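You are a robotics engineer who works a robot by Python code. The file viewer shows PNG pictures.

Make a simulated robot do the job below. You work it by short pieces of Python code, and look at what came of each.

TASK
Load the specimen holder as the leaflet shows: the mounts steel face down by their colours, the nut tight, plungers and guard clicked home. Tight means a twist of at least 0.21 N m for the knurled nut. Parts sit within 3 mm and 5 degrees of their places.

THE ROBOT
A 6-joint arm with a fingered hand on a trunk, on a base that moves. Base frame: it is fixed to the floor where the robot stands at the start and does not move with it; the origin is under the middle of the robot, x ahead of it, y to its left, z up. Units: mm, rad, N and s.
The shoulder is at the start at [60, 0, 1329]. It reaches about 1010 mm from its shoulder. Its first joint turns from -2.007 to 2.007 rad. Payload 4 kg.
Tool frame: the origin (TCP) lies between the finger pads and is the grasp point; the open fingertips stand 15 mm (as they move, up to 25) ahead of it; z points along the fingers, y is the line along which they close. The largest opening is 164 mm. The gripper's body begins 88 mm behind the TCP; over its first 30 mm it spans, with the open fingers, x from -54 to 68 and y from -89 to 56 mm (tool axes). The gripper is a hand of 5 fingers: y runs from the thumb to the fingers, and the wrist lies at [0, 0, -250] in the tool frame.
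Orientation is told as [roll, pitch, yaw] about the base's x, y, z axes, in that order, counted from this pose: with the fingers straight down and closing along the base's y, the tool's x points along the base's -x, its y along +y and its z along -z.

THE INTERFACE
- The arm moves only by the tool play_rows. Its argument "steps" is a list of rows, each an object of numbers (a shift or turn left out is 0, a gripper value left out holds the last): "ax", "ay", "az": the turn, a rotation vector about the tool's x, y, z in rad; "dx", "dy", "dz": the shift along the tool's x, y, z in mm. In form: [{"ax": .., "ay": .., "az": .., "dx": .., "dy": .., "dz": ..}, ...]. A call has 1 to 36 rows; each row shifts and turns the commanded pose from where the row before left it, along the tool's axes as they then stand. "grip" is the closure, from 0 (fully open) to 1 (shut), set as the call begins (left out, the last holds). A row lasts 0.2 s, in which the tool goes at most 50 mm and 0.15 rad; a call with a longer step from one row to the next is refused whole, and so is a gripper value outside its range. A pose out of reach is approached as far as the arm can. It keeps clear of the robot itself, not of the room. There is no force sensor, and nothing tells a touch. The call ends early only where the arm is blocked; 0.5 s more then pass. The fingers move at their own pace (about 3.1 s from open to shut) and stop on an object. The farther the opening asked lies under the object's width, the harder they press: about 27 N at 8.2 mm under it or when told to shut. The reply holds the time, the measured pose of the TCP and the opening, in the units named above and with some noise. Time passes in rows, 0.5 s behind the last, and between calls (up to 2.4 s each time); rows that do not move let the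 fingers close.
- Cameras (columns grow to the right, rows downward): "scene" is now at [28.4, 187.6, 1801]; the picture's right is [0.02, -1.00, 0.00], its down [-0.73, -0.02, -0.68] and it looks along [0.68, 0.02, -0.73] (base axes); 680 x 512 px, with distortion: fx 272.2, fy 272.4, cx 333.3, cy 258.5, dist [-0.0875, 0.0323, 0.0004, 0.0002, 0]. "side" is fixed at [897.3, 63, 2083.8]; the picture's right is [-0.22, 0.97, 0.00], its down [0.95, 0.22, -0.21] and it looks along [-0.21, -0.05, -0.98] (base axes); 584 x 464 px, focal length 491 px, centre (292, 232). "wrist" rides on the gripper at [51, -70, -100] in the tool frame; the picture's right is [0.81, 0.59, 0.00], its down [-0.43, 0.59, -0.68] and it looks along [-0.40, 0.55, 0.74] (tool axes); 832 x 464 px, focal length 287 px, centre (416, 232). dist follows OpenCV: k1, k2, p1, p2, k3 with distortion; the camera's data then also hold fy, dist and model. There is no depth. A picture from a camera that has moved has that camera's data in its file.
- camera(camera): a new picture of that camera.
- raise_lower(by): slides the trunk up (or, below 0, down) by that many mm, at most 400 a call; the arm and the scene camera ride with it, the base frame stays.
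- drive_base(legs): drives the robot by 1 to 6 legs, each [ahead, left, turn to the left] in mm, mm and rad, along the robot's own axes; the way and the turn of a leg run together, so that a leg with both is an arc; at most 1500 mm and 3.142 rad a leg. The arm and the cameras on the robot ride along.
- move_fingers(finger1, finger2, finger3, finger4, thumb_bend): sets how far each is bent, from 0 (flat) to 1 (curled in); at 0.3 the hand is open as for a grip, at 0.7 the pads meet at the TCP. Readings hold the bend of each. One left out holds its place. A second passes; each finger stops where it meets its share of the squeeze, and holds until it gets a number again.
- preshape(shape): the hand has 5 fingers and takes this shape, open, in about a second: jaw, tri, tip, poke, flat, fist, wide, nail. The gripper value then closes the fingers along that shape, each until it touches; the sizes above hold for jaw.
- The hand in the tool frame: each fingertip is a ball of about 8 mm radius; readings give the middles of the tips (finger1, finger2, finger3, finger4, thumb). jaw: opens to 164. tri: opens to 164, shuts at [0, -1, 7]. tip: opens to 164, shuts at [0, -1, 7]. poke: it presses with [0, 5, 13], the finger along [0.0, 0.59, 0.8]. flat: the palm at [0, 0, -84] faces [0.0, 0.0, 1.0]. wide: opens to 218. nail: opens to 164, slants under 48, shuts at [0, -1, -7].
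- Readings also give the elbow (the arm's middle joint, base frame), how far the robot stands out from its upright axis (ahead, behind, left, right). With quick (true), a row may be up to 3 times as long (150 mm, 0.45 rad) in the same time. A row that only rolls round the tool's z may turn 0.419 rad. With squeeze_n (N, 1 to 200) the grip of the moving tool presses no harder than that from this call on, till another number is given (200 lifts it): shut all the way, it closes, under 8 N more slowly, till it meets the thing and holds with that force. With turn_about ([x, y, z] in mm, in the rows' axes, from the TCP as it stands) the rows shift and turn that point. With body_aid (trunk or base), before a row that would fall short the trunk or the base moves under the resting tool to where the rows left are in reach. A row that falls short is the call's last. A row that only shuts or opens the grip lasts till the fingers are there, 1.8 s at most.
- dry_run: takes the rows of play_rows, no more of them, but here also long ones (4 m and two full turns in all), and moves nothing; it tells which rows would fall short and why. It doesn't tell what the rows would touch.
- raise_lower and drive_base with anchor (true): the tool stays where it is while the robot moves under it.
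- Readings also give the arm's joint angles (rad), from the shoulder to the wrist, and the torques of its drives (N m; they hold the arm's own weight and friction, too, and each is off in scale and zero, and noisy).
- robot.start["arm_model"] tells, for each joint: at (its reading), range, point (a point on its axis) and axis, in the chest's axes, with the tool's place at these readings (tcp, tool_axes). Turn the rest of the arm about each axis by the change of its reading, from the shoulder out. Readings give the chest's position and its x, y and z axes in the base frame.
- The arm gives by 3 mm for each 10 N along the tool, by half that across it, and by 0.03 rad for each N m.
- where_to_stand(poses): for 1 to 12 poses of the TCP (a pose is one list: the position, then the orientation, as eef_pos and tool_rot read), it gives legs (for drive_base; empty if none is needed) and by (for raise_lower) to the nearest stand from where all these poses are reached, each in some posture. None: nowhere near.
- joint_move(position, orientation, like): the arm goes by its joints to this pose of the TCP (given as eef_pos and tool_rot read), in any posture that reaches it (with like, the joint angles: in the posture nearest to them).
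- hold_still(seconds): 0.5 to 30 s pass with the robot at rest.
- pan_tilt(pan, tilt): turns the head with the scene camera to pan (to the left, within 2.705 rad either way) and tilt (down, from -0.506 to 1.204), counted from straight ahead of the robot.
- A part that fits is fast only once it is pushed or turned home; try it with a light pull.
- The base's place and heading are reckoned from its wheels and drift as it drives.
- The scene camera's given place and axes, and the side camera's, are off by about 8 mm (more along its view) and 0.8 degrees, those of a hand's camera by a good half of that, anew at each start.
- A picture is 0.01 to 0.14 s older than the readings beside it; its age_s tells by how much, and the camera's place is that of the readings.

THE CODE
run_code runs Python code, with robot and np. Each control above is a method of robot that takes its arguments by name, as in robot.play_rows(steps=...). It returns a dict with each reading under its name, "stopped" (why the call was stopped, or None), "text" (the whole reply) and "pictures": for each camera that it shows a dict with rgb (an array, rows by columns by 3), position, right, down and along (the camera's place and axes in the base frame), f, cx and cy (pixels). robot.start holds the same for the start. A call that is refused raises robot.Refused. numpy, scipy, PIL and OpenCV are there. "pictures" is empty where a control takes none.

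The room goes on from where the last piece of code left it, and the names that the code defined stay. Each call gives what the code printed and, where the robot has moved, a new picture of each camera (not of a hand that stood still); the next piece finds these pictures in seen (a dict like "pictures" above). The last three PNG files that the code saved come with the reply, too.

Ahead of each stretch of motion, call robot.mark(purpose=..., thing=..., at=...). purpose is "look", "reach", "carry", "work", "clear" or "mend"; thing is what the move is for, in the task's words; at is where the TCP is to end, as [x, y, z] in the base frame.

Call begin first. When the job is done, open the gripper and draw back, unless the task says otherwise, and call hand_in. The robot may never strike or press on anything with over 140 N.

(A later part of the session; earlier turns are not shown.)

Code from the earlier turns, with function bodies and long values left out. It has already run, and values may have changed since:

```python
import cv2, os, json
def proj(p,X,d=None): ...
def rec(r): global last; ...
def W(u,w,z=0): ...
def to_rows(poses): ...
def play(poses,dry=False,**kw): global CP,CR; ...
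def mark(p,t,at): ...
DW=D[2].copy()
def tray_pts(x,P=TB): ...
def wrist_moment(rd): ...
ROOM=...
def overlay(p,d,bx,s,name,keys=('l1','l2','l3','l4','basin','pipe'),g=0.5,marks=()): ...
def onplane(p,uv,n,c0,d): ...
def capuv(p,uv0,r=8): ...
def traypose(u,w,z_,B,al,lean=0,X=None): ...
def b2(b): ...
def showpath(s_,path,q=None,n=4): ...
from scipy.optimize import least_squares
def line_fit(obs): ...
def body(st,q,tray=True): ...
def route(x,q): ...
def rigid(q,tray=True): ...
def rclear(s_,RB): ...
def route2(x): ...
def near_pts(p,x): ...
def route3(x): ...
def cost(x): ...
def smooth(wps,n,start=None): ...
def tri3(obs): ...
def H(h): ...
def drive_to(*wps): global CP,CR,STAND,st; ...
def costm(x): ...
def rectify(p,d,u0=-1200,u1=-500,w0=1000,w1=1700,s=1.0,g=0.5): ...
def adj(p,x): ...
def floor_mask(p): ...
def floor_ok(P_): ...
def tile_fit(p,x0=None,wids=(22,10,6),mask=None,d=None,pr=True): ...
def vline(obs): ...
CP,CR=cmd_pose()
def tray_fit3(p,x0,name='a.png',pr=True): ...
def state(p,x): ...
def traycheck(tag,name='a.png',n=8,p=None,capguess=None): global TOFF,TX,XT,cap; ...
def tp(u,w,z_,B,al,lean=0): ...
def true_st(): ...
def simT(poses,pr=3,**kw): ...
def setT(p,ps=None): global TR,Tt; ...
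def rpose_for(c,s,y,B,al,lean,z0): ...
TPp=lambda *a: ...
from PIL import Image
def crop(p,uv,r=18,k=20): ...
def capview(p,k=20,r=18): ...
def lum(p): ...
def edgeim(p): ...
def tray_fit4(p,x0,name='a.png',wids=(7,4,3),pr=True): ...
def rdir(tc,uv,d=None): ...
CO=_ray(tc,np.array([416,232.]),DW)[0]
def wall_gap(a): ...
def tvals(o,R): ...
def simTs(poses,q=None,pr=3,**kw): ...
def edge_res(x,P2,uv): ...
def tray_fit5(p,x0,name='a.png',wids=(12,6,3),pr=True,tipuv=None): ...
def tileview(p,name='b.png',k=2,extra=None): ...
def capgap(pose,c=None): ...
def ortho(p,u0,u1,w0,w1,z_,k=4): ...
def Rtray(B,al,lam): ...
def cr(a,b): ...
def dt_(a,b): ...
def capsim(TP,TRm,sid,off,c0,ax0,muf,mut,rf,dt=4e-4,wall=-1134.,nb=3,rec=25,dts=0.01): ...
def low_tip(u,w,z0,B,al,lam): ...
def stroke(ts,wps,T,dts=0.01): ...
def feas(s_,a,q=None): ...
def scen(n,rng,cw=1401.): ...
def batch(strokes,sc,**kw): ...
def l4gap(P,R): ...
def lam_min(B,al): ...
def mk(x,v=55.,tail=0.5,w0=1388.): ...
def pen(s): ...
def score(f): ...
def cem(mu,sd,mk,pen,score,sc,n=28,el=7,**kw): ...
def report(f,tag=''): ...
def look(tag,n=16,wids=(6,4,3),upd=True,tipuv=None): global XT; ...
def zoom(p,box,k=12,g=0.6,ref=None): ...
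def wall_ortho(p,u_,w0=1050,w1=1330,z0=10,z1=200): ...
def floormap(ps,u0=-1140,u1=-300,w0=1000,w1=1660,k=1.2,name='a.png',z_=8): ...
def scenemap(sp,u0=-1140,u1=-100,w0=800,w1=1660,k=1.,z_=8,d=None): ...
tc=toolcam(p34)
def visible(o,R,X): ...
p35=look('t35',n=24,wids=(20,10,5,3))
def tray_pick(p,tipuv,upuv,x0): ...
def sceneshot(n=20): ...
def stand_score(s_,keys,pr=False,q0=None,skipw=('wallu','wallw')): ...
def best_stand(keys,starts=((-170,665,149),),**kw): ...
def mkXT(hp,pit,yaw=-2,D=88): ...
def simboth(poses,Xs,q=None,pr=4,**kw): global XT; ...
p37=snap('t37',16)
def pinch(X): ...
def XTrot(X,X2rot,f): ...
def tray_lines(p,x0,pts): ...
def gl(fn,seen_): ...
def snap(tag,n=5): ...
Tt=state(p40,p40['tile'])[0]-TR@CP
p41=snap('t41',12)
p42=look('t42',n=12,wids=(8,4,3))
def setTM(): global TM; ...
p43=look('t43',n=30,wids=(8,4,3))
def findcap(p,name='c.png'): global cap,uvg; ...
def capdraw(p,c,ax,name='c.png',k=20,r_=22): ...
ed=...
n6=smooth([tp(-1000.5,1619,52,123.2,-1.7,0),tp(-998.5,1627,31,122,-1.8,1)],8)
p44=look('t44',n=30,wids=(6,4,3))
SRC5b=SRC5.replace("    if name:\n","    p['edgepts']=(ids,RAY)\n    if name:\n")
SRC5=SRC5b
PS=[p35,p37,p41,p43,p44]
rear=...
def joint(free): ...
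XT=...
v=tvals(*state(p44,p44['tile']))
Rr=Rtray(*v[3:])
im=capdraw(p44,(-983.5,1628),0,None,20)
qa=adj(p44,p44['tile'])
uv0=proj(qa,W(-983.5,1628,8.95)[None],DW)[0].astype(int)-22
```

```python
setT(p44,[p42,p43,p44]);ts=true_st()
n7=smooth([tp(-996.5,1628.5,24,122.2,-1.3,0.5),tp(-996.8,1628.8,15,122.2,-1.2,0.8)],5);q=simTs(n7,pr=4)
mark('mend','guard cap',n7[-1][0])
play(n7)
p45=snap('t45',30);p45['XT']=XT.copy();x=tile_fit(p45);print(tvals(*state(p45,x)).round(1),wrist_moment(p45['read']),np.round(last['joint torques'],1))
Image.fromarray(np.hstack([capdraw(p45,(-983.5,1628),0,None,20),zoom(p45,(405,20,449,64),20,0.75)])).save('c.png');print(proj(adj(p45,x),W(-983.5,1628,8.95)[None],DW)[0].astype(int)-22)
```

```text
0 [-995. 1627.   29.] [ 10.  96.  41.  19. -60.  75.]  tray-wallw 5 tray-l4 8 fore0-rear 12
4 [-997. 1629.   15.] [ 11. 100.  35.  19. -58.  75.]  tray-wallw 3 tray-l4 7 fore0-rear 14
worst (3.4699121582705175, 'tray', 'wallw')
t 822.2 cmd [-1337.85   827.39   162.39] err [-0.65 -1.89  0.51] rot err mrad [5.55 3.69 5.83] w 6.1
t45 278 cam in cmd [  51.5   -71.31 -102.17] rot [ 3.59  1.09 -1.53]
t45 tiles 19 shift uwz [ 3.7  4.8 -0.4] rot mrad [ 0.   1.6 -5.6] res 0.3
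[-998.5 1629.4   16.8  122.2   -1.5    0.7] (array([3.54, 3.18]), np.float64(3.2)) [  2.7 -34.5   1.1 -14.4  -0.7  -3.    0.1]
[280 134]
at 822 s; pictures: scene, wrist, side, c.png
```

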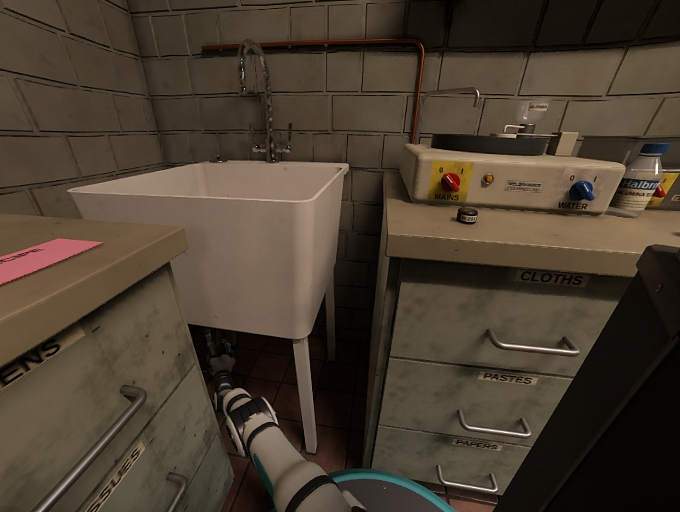

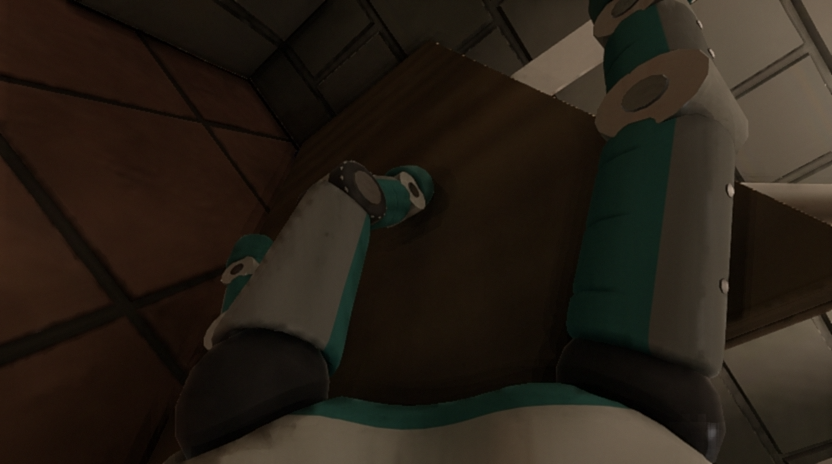

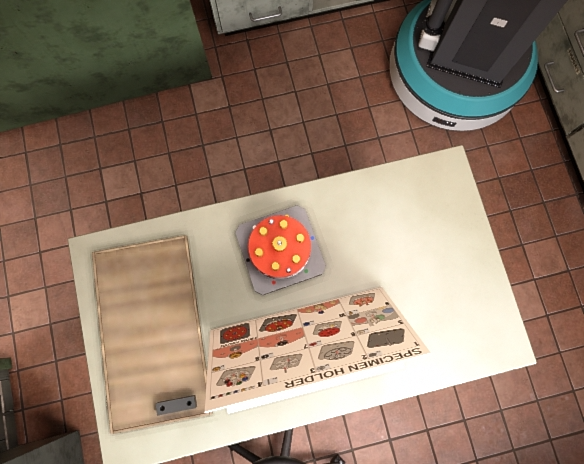

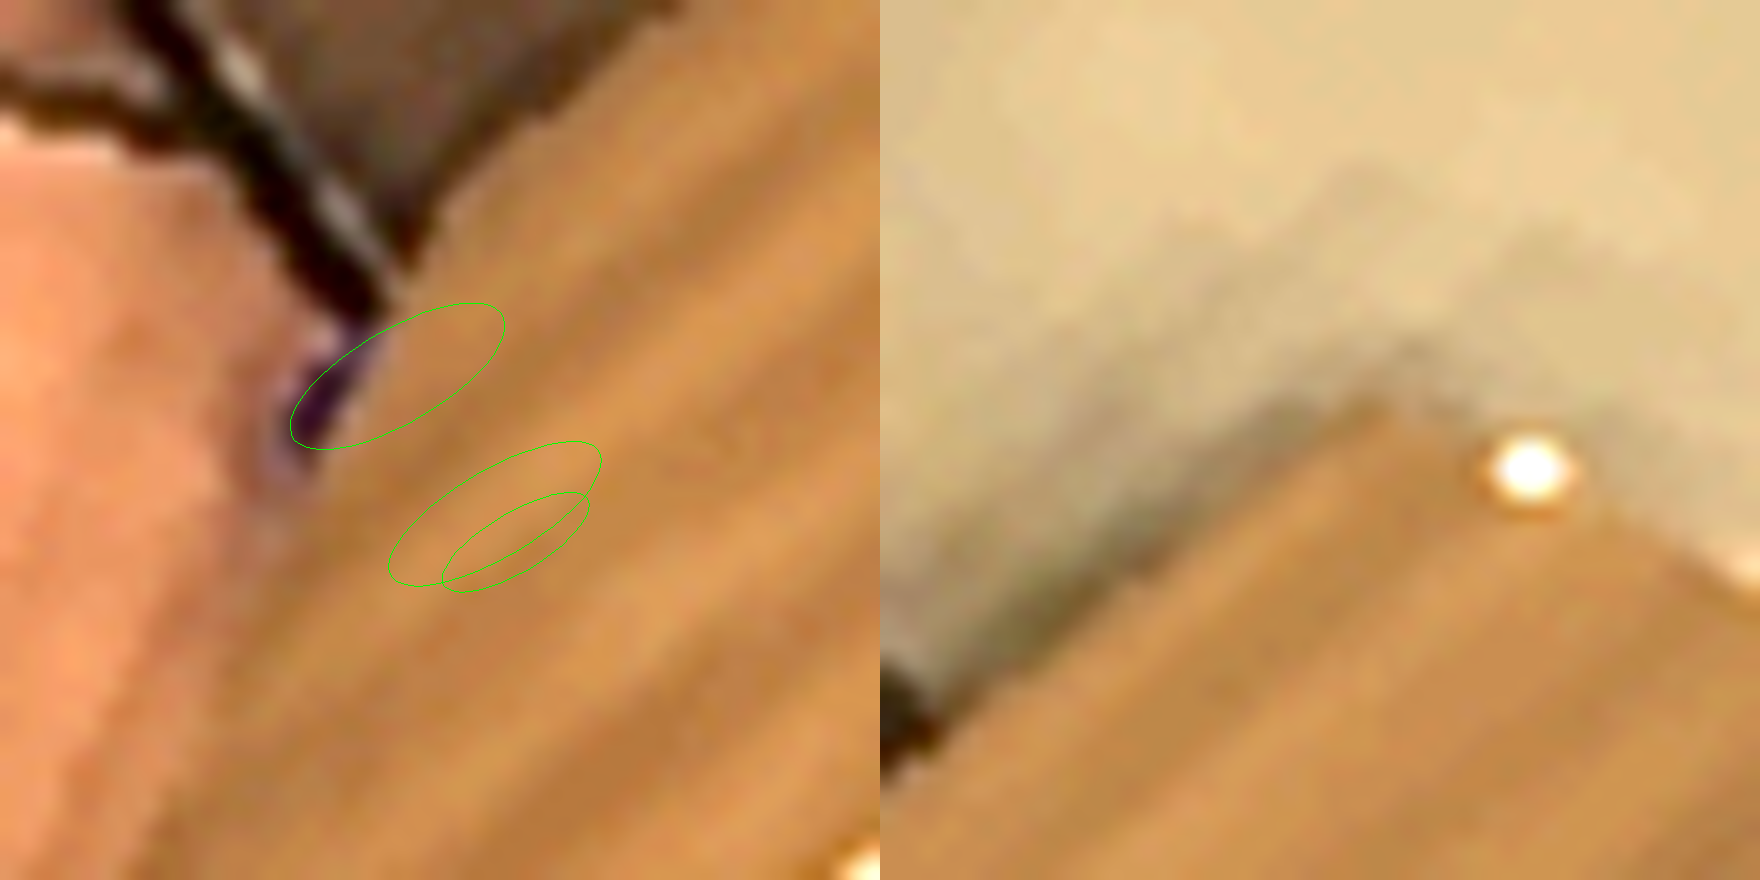

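```python
import inspect, time
names=['plan','smooth','play','snap','look','findcap','tvals','state','setT','true_st','tp','low_tip','Rtray','traypose','mkXT','pinch','simTs','stand_score','best_stand','clear','fmt','rigid','rclear','arc','tip_at','setTM','visible','ik2','joints','drive_to','rec','cmd_pose','wrist_moment','flow','mark','capsim','stroke','batch','scen','sceneshot','scenemap','tileview','floormap','zoom','capdraw','tray_lines','tray_pick']
import dis
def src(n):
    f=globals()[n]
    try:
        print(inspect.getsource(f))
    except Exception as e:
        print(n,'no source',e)
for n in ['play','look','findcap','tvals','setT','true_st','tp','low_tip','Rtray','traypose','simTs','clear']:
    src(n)
print(ROOM)
```

```text
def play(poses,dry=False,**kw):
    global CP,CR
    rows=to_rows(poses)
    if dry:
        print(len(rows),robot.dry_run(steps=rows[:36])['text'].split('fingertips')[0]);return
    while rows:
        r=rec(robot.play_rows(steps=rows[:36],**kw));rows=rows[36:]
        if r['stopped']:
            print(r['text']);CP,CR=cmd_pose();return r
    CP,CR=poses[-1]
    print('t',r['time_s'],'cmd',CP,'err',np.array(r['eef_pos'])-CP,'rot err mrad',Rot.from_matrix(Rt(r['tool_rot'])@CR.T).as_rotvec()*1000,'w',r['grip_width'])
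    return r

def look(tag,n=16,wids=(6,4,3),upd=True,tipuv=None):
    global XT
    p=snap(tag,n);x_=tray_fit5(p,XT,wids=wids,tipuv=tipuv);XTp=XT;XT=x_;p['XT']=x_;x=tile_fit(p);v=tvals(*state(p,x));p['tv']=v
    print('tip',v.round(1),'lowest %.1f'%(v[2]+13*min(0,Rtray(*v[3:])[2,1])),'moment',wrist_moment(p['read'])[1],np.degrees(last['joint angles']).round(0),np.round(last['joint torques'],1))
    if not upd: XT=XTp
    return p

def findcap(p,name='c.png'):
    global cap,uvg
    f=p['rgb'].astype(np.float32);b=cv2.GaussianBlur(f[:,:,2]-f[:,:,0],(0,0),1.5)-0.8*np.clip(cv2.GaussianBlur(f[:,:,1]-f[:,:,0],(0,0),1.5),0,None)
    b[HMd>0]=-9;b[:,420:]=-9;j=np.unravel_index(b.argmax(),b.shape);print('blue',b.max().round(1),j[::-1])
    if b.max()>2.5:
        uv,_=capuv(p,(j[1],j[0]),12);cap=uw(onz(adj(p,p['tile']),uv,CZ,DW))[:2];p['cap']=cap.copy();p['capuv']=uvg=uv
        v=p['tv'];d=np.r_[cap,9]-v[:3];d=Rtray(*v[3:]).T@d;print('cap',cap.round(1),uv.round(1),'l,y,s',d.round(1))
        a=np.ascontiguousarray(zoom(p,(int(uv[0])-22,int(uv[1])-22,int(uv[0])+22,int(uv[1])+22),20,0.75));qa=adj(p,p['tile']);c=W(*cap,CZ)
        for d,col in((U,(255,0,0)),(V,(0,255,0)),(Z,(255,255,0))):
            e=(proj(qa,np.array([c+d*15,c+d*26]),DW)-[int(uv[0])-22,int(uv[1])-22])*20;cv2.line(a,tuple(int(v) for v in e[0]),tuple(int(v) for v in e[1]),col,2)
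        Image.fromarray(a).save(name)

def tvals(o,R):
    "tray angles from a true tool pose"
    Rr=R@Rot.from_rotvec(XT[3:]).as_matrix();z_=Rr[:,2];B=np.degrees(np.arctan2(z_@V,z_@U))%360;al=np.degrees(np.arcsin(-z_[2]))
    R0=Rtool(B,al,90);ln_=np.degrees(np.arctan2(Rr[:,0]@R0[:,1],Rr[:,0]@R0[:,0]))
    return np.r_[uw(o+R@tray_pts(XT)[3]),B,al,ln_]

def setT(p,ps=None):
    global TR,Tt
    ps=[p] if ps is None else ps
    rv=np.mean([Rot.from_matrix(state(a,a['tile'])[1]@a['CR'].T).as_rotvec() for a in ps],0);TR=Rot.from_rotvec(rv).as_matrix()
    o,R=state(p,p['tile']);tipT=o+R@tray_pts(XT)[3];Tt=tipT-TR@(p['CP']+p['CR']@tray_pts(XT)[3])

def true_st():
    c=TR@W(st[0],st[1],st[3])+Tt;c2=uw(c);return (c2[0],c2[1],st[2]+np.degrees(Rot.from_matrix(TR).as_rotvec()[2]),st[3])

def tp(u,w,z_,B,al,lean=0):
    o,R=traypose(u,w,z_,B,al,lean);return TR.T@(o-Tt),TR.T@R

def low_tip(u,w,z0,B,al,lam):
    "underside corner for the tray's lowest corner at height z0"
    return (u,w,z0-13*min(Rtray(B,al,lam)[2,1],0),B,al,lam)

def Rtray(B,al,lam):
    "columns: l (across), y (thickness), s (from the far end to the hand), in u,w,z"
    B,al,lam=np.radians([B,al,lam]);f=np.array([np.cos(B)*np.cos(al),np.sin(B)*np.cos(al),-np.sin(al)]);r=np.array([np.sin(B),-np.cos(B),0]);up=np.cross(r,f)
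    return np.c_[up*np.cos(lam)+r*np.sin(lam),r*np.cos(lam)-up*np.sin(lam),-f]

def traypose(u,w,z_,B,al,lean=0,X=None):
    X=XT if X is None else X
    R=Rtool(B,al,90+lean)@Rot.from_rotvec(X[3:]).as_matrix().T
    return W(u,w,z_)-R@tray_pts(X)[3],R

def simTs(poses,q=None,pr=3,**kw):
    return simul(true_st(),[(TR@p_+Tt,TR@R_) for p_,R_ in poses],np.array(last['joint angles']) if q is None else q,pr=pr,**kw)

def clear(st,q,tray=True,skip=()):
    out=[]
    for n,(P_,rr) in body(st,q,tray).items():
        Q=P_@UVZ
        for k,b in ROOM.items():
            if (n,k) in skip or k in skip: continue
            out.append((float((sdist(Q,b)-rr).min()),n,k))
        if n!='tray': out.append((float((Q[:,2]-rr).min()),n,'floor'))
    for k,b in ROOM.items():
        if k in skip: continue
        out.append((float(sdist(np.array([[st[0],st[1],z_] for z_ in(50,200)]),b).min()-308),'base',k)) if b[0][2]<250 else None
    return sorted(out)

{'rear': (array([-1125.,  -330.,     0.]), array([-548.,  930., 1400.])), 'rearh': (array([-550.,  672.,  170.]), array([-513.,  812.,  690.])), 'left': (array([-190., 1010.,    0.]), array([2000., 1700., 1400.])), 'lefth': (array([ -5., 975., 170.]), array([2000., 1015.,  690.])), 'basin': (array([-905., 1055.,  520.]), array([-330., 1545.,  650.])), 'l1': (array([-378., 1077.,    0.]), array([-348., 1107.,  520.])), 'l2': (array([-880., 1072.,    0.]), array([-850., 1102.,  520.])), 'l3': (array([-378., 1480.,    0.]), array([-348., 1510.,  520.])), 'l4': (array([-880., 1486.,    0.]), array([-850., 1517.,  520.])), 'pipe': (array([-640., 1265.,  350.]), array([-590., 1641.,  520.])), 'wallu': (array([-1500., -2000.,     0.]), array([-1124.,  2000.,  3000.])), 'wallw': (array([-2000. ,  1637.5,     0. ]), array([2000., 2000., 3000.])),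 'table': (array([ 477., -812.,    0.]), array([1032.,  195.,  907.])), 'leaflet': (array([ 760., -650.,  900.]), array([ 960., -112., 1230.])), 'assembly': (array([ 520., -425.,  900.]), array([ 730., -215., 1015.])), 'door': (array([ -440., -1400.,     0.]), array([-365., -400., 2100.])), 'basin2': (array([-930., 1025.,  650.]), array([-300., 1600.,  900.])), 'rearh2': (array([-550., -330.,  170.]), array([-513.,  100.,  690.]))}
at 822 s; pictures: none, as the robot has not moved
```

View /tmp

```text
4.0K	/tmp
```

```python
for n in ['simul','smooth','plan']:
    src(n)
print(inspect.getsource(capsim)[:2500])
p46=look('p46',16,upd=False)
print(XT[:3],np.degrees(XT[3:]));print(true_st())
a=(p46['rgb'].astype(np.float32)/255)**0.55*330
Image.fromarray(cv2.resize(np.clip(a,0,255).astype(np.uint8),None,fx=2,fy=2,interpolation=cv2.INTER_CUBIC)).save('a.png')
```

```text
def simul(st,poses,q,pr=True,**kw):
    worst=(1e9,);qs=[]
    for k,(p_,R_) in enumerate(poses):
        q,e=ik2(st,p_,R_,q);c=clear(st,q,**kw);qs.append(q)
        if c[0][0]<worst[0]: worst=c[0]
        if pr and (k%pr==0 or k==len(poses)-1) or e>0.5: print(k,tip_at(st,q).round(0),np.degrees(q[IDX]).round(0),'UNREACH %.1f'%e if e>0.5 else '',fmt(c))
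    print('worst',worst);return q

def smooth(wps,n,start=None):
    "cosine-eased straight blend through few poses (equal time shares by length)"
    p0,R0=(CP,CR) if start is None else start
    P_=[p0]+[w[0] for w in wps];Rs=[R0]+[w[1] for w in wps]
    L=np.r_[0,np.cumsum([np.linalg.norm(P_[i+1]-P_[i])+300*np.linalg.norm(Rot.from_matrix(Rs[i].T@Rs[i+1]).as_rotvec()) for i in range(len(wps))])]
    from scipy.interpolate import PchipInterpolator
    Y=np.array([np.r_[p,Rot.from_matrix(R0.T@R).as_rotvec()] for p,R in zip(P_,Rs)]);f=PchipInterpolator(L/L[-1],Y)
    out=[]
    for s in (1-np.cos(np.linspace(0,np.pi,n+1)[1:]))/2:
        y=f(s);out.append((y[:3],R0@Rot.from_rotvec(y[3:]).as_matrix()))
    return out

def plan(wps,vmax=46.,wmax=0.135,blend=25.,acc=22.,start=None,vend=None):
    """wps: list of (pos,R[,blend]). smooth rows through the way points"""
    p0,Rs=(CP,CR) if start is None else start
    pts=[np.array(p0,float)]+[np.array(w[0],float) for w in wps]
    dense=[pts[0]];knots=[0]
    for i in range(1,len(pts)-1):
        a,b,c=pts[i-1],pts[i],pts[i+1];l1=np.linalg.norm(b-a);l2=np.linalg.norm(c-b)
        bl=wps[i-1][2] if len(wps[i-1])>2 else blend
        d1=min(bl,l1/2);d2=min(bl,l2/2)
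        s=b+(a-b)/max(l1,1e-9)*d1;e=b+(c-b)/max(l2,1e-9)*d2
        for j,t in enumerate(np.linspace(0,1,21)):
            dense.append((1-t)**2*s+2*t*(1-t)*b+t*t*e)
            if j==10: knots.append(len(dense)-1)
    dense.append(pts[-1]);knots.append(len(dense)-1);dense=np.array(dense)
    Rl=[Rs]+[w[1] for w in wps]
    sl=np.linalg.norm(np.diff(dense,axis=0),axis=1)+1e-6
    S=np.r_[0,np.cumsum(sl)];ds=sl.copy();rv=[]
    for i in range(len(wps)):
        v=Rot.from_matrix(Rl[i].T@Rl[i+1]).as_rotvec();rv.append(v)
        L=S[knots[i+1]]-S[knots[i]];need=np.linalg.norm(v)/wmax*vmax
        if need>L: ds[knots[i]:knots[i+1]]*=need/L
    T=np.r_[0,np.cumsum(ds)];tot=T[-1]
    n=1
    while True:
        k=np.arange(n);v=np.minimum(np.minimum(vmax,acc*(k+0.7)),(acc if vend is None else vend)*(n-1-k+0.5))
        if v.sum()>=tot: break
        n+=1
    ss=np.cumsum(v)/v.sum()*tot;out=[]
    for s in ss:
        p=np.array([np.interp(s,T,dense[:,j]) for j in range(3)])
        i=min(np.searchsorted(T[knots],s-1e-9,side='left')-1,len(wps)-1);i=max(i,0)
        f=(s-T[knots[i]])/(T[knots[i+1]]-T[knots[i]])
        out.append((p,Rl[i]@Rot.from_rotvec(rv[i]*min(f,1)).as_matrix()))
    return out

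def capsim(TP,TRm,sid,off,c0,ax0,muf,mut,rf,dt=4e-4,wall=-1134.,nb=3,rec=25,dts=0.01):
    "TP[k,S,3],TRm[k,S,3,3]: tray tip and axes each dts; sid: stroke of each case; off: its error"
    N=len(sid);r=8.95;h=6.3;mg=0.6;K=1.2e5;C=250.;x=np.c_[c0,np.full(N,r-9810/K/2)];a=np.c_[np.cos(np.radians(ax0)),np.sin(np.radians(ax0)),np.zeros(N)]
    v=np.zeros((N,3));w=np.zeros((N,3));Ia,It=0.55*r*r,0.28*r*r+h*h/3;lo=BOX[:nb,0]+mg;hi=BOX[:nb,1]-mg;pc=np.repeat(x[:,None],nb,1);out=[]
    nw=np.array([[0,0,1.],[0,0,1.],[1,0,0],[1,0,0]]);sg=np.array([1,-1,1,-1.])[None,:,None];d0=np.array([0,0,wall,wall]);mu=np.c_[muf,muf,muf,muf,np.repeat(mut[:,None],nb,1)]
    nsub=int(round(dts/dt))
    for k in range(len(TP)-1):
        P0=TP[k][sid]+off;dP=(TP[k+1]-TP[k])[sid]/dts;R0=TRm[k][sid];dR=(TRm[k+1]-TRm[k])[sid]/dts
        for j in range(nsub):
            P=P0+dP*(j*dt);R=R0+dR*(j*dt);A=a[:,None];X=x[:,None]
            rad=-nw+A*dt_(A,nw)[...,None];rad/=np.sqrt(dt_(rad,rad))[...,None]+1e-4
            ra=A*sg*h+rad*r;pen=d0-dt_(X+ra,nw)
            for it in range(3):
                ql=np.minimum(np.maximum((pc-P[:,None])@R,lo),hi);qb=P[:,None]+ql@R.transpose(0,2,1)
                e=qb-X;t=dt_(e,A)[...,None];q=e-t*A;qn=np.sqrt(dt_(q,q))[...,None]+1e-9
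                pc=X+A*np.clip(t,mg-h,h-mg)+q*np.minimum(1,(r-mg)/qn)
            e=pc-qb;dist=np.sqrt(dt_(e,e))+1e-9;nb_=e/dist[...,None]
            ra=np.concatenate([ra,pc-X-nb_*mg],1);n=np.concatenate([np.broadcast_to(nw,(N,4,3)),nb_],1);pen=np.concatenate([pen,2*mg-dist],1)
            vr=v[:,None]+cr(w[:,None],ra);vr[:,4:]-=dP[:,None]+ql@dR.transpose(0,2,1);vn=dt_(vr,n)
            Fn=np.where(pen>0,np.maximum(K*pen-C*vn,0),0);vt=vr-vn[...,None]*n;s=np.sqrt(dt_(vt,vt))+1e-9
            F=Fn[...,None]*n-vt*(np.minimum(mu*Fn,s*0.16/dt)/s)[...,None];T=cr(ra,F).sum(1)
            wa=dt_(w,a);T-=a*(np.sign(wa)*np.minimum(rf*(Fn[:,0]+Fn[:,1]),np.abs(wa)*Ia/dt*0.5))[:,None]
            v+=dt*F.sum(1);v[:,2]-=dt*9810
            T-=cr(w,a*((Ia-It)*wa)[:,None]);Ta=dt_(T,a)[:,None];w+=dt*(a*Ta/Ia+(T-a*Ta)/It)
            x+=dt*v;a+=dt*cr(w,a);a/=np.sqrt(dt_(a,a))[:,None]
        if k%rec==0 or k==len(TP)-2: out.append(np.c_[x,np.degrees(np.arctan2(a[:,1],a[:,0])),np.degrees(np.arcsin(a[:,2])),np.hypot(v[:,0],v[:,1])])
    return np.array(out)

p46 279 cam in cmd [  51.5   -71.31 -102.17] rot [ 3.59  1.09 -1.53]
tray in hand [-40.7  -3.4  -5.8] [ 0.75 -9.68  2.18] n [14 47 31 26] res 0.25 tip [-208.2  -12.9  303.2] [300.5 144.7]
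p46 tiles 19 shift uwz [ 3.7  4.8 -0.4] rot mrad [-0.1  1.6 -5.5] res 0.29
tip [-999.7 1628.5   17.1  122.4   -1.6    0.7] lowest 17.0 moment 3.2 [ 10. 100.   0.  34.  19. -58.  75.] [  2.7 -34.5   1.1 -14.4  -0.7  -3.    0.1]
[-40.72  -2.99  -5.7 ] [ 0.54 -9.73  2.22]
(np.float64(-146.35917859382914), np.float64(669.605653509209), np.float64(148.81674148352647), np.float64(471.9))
at 822 s; pictures: a.png
```

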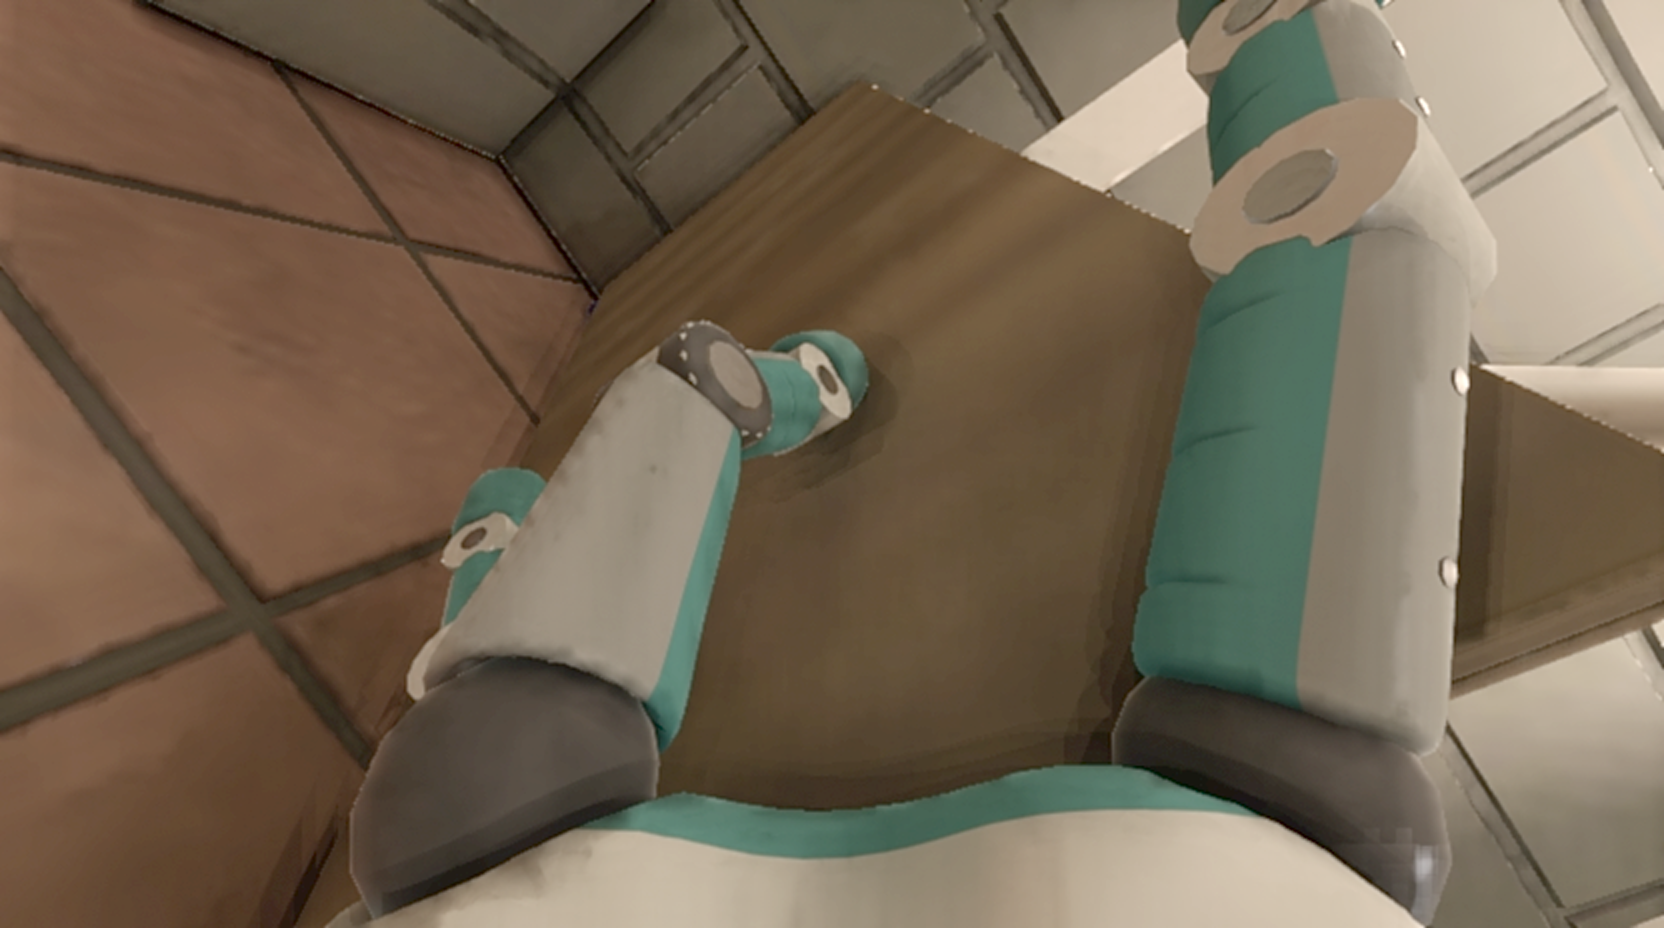

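```python
q=np.array(last['joint angles'])
# present commanded tip in the tile frame
cur=tvals(TR@CP+Tt,TR@CR);print(cur)
for keys in ([(cur[0],cur[1]-20,cur[2]+7,cur[3]+2,cur[4],cur[5]),(cur[0],cur[1]-45,cur[2]+18,cur[3]+4.5,cur[4]-1,cur[5])],
             [(cur[0],cur[1]-30,cur[2]+10,cur[3]+3,cur[4],cur[5]),(cur[0],cur[1]-50,cur[2]+25,cur[3]+5,cur[4]-2,cur[5])]):
    ps=[tp(*k) for k in keys]
    simTs([(CP,CR)]+ps,pr=1,skip=(('tray','wallw'),))
    print([ {k:round(v,3) for k,v in r.items()} for r in to_rows(ps)])
```

```text
[-996.8 1628.8   15.   122.2   -1.2    0.8]
0 [-997. 1629.   15.] [ 11. 100.  35.  19. -58.  75.]  tray-l4 7 fore0-rear 14 elbow-rear 26
1 [-997. 1609.   22.] [ 11.  94.  47.  16. -63.  79.]  tray-l4 4 fore0-rear 16 elbow-rear 21
2 [-997. 1584.   33.] [ 12.  90.  56.  12. -68.  82.]  tray-l4 8 fore0-rear 20 elbow-rear 21
worst (4.256260189764589, 'tray', 'l4')
[{'dx': 9.986, 'dy': 1.496, 'dz': -14.956, 'ax': 0.034, 'ay': 0.001, 'az': 0.007}, {'dx': 9.28, 'dy': 1.187, 'dz': -21.336, 'ax': 0.042, 'ay': 0.018, 'az': 0.009}]
0 [-997. 1629.   15.] [ 11. 100.  35.  19. -58.  75.]  tray-l4 7 fore0-rear 14 elbow-rear 26
1 [-997. 1599.   25.] [ 11.  92.  51.  14. -65.  80.]  tray-l4 3 fore0-rear 17 elbow-rear 21
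2 [-997. 1579.   40.] [ 12.  89.  57.  11. -70.  83.]  tray-l4 11 fore0-rear 21 elbow-rear 21
worst (3.811210484229939, 'tray', 'l4')
[{'dx': 14.459, 'dy': 2.224, 'dz': -22.378, 'ax': 0.051, 'ay': 0.001, 'az': 0.01}, {'dx': 7.037, 'dy': 0.764, 'dz': -19.971, 'ax': 0.033, 'ay': 0.036, 'az': 0.008}]
at 822 s; pictures: none, as the robot has not moved
```

```python
for keys in ([(cur[0]-1,cur[1]-35,cur[2]+9.5,cur[3]+2.2,cur[4],cur[5]),(cur[0]-2,cur[1]-50,cur[2]+30,cur[3]+4,cur[4]-2,cur[5]),(cur[0]-2,cur[1]-52,cur[2]+48,cur[3]+4.5,cur[4]-4,cur[5])],
             [(cur[0],cur[1]-35,cur[2]+9.5,cur[3]+2.6,cur[4],cur[5]),(cur[0],cur[1]-50,cur[2]+30,cur[3]+4.3,cur[4]-1,cur[5]),(cur[0],cur[1]-52,cur[2]+48,cur[3]+4.8,cur[4]-2,cur[5])]):
    ps=[tp(*k) for k in keys]
    simTs([(CP,CR)]+ps,pr=1,skip=(('tray','wallw'),))
    print([ {k:round(v,3) for k,v in r.items()} for r in to_rows(ps)])
```

```text
0 [-997. 1629.   15.] [ 11. 100.  35.  19. -58.  75.]  tray-l4 7 fore0-rear 14 elbow-rear 26
1 [-998. 1594.   25.] [ 10.  92.  51.  16. -65.  79.]  fore0-rear 10 tray-l4 10 elbow-rear 16
2 [-999. 1579.   45.] [ 11.  89.  57.  13. -70.  81.]  fore0-rear 13 tray-l4 15 elbow-rear 17
3 [-999. 1577.   63.] [ 11.  89.  58.  12. -73.  82.]  fore0-rear 15 tray-l4 16 elbow-rear 18
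worst (7.784380486821998, 'tray', 'l4')
[{'dx': 14.928, 'dy': -5.947, 'dz': -26.431, 'ax': 0.038, 'ay': 0.001, 'az': 0.007}, {'dx': 11.56, 'dy': 1.869, 'dz': -14.522, 'ax': 0.03, 'ay': 0.036, 'az': 0.007}, {'dx': 7.133, 'dy': 2.067, 'dz': -4.586, 'ax': 0.008, 'ay': 0.035, 'az': 0.002}]
0 [-997. 1629.   15.] [ 11. 100.  35.  19. -58.  75.]  tray-l4 7 fore0-rear 14 elbow-rear 26
1 [-997. 1594.   25.] [ 11.  91.  52.  15. -65.  79.]  tray-l4 8 fore0-rear 13 elbow-rear 17
2 [-997. 1579.   45.] [ 11.  87.  59.  12. -69.  82.]  tray-l4 12 fore0-rear 16 elbow-rear 18
3 [-997. 1577.   63.] [ 11.  85.  62.  11. -71.  82.]  tray-l4 13 fore0-rear 18 elbow-rear 19
worst (7.784380486821998, 'tray', 'l4')
[{'dx': 14.924, 'dy': -2.744, 'dz': -26.806, 'ax': 0.045, 'ay': 0.001, 'az': 0.009}, {'dx': 17.045, 'dy': 2.054, 'dz': -11.539, 'ax': 0.029, 'ay': 0.018, 'az': 0.006}, {'dx': 12.56, 'dy': 2.13, 'dz': -1.389, 'ax': 0.008, 'ay': 0.018, 'az': 0.002}]
at 822 s; pictures: none, as the robot has not moved
```

```python
mark('mend','guard cap',ps[-1][0])
play(ps)
p47=look('p47',16);findcap(p47);tileview(p47)
```

```text
t 823.4 cmd [-1296.52   803.77   198.33] err [ 0.12 -0.17 -1.33] rot err mrad [ 3.93 -6.49  6.87] w 6.1
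p47 280 cam in cmd [  50.37  -69.45 -101.87] rot [ 2.54 -7.01 -3.82]
tray in hand [-41.8  -4.3  -5.5] [ -0.28 -10.08   1.53] n [12 45 31 46] res 0.14 tip [-211.6   -6.6  302.4] [302.3 149.3]
p47 tiles 21 shift uwz [ 3.8  4.9 -0.9] rot mrad [-0.9  1.5 -1.8] res 0.27
tip [-992.6 1580.4   56.2  126.2   -2.7    0. ] lowest 56.2 moment 4.04 [ 12.  86.   0.  62.  11. -71.  82.] [  1.1 -36.    1.  -14.   -0.5  -3.9   0.1]
blue 7.8 (np.int64(288), np.int64(172))
cap [-986.2 1594.2] [288.3 172.6] l,y,s [-47.5  13.4  -5.1]
at 824 s; pictures: scene, wrist, side, a.png, c.png, b.png
```

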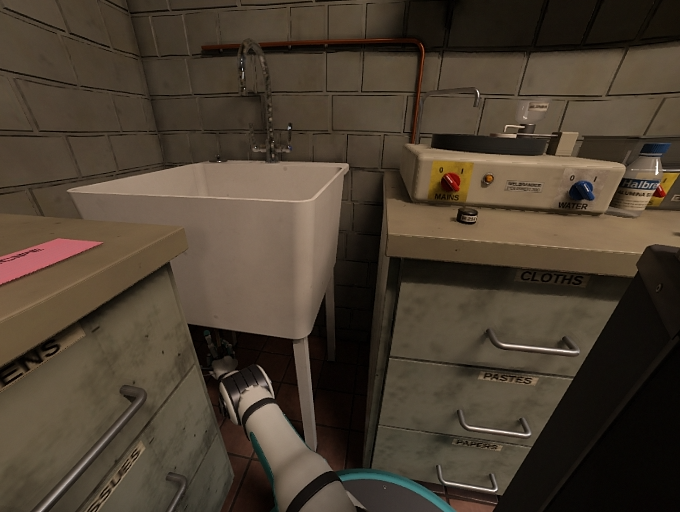

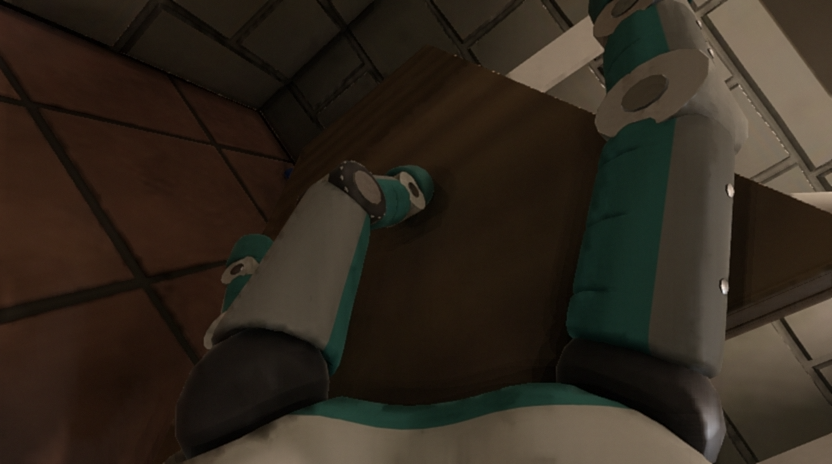

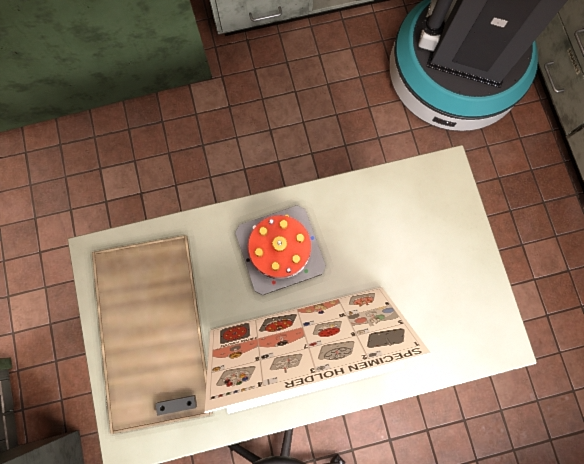

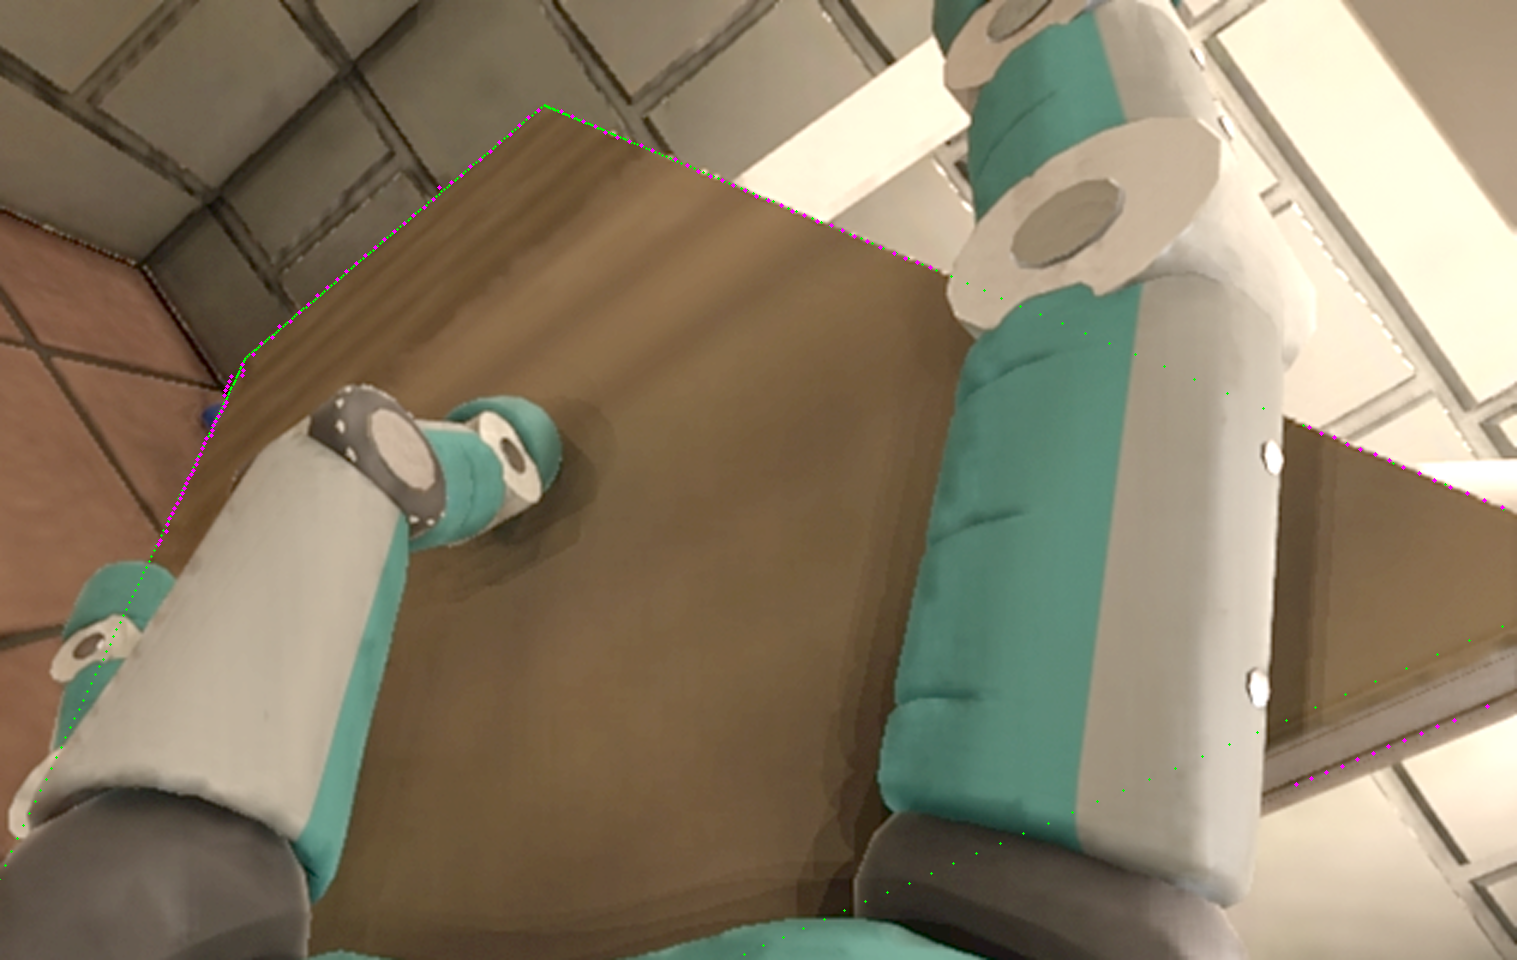

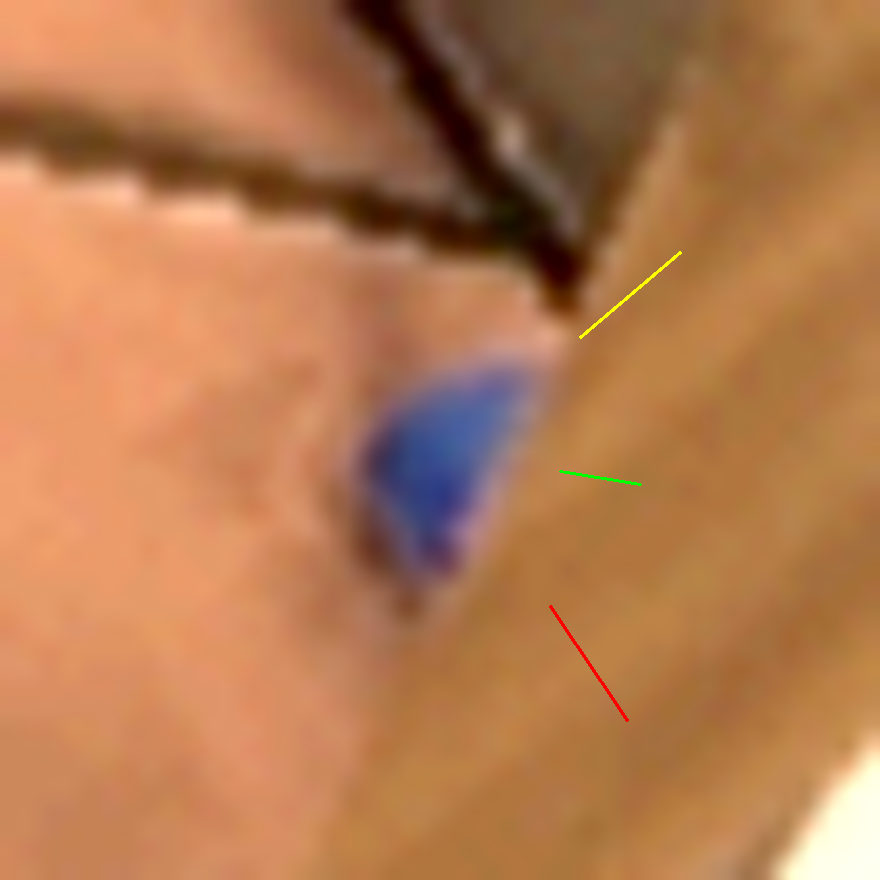

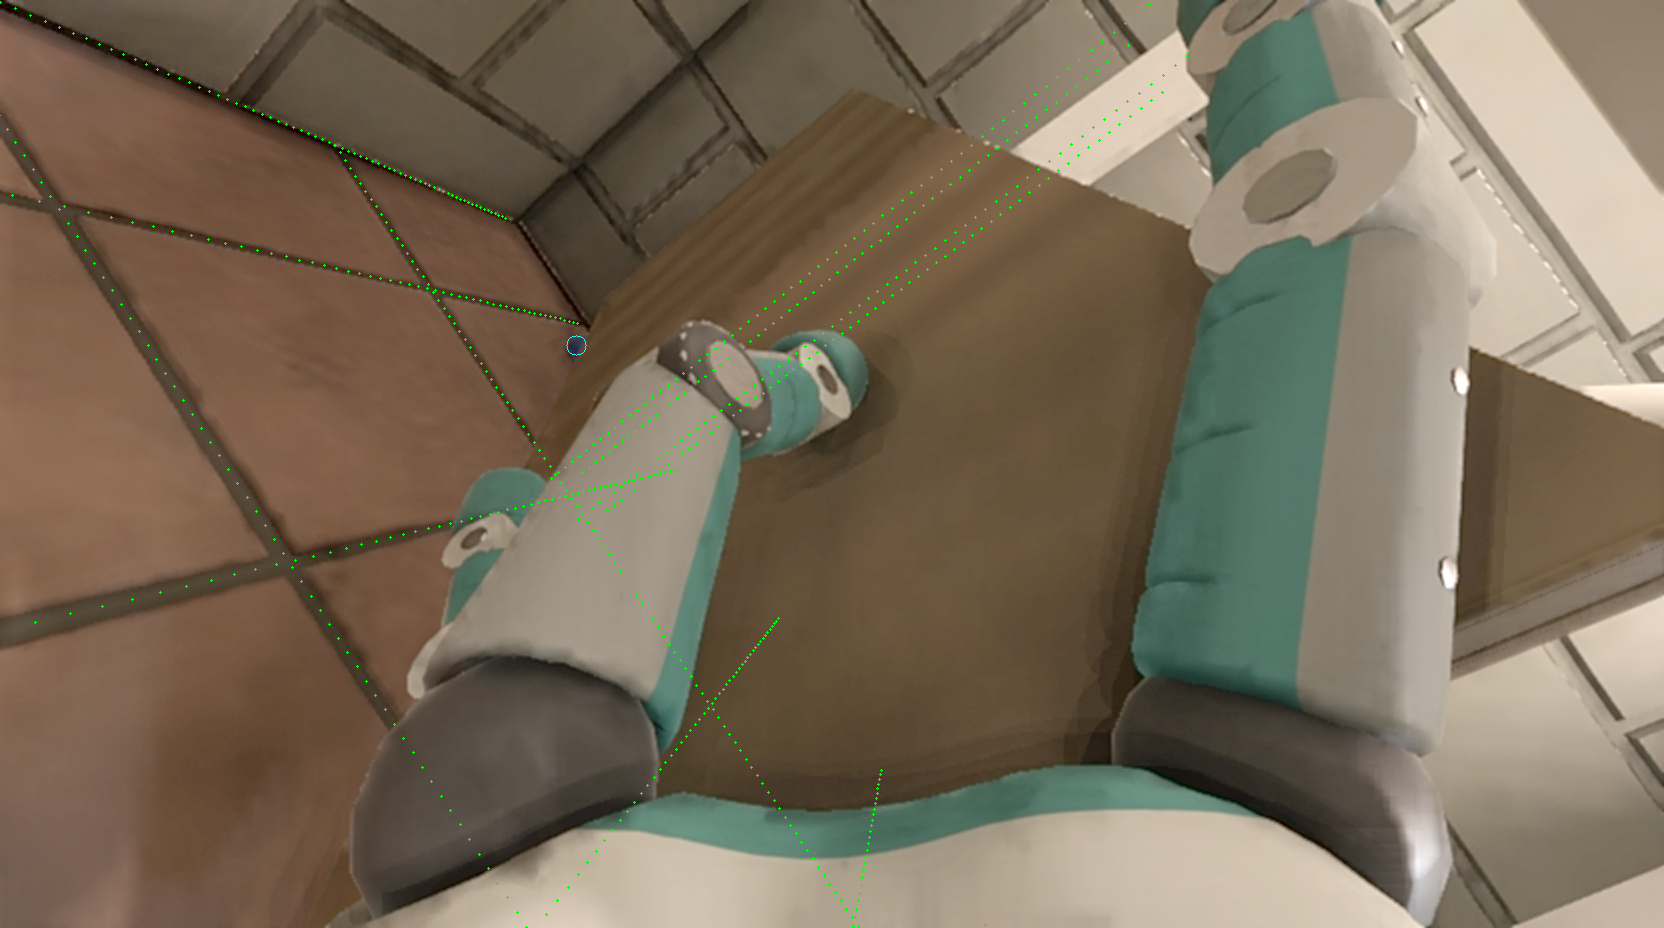

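```python
p48=look('p48',24);findcap(p48);print(p48['read']['time_s'] if 'time_s' in p48['read'] else p48['read'].keys())
```

```text
p48 281 cam in cmd [  50.37  -69.45 -101.87] rot [ 2.54 -7.01 -3.82]
tray in hand [-41.8  -4.3  -5.4] [ -0.27 -10.08   1.54] n [13 45 31 46] res 0.15 tip [-211.6   -6.6  302.6] [302.3 149.3]
p48 tiles 21 shift uwz [ 3.7  4.9 -0.9] rot mrad [-0.9  1.5 -1.8] res 0.27
tip [-992.7 1580.5   56.2  126.2   -2.7    0. ] lowest 56.2 moment 4.04 [ 12.  86.   0.  62.  11. -71.  82.] [  1.1 -36.    1.  -14.   -0.5  -3.9   0.1]
blue 7.8 (np.int64(288), np.int64(172))
cap [-986.4 1594.5] [288.3 172.5] l,y,s [-47.5  13.4  -5.3]
823.4
at 824 s; pictures: a.png, c.png
```

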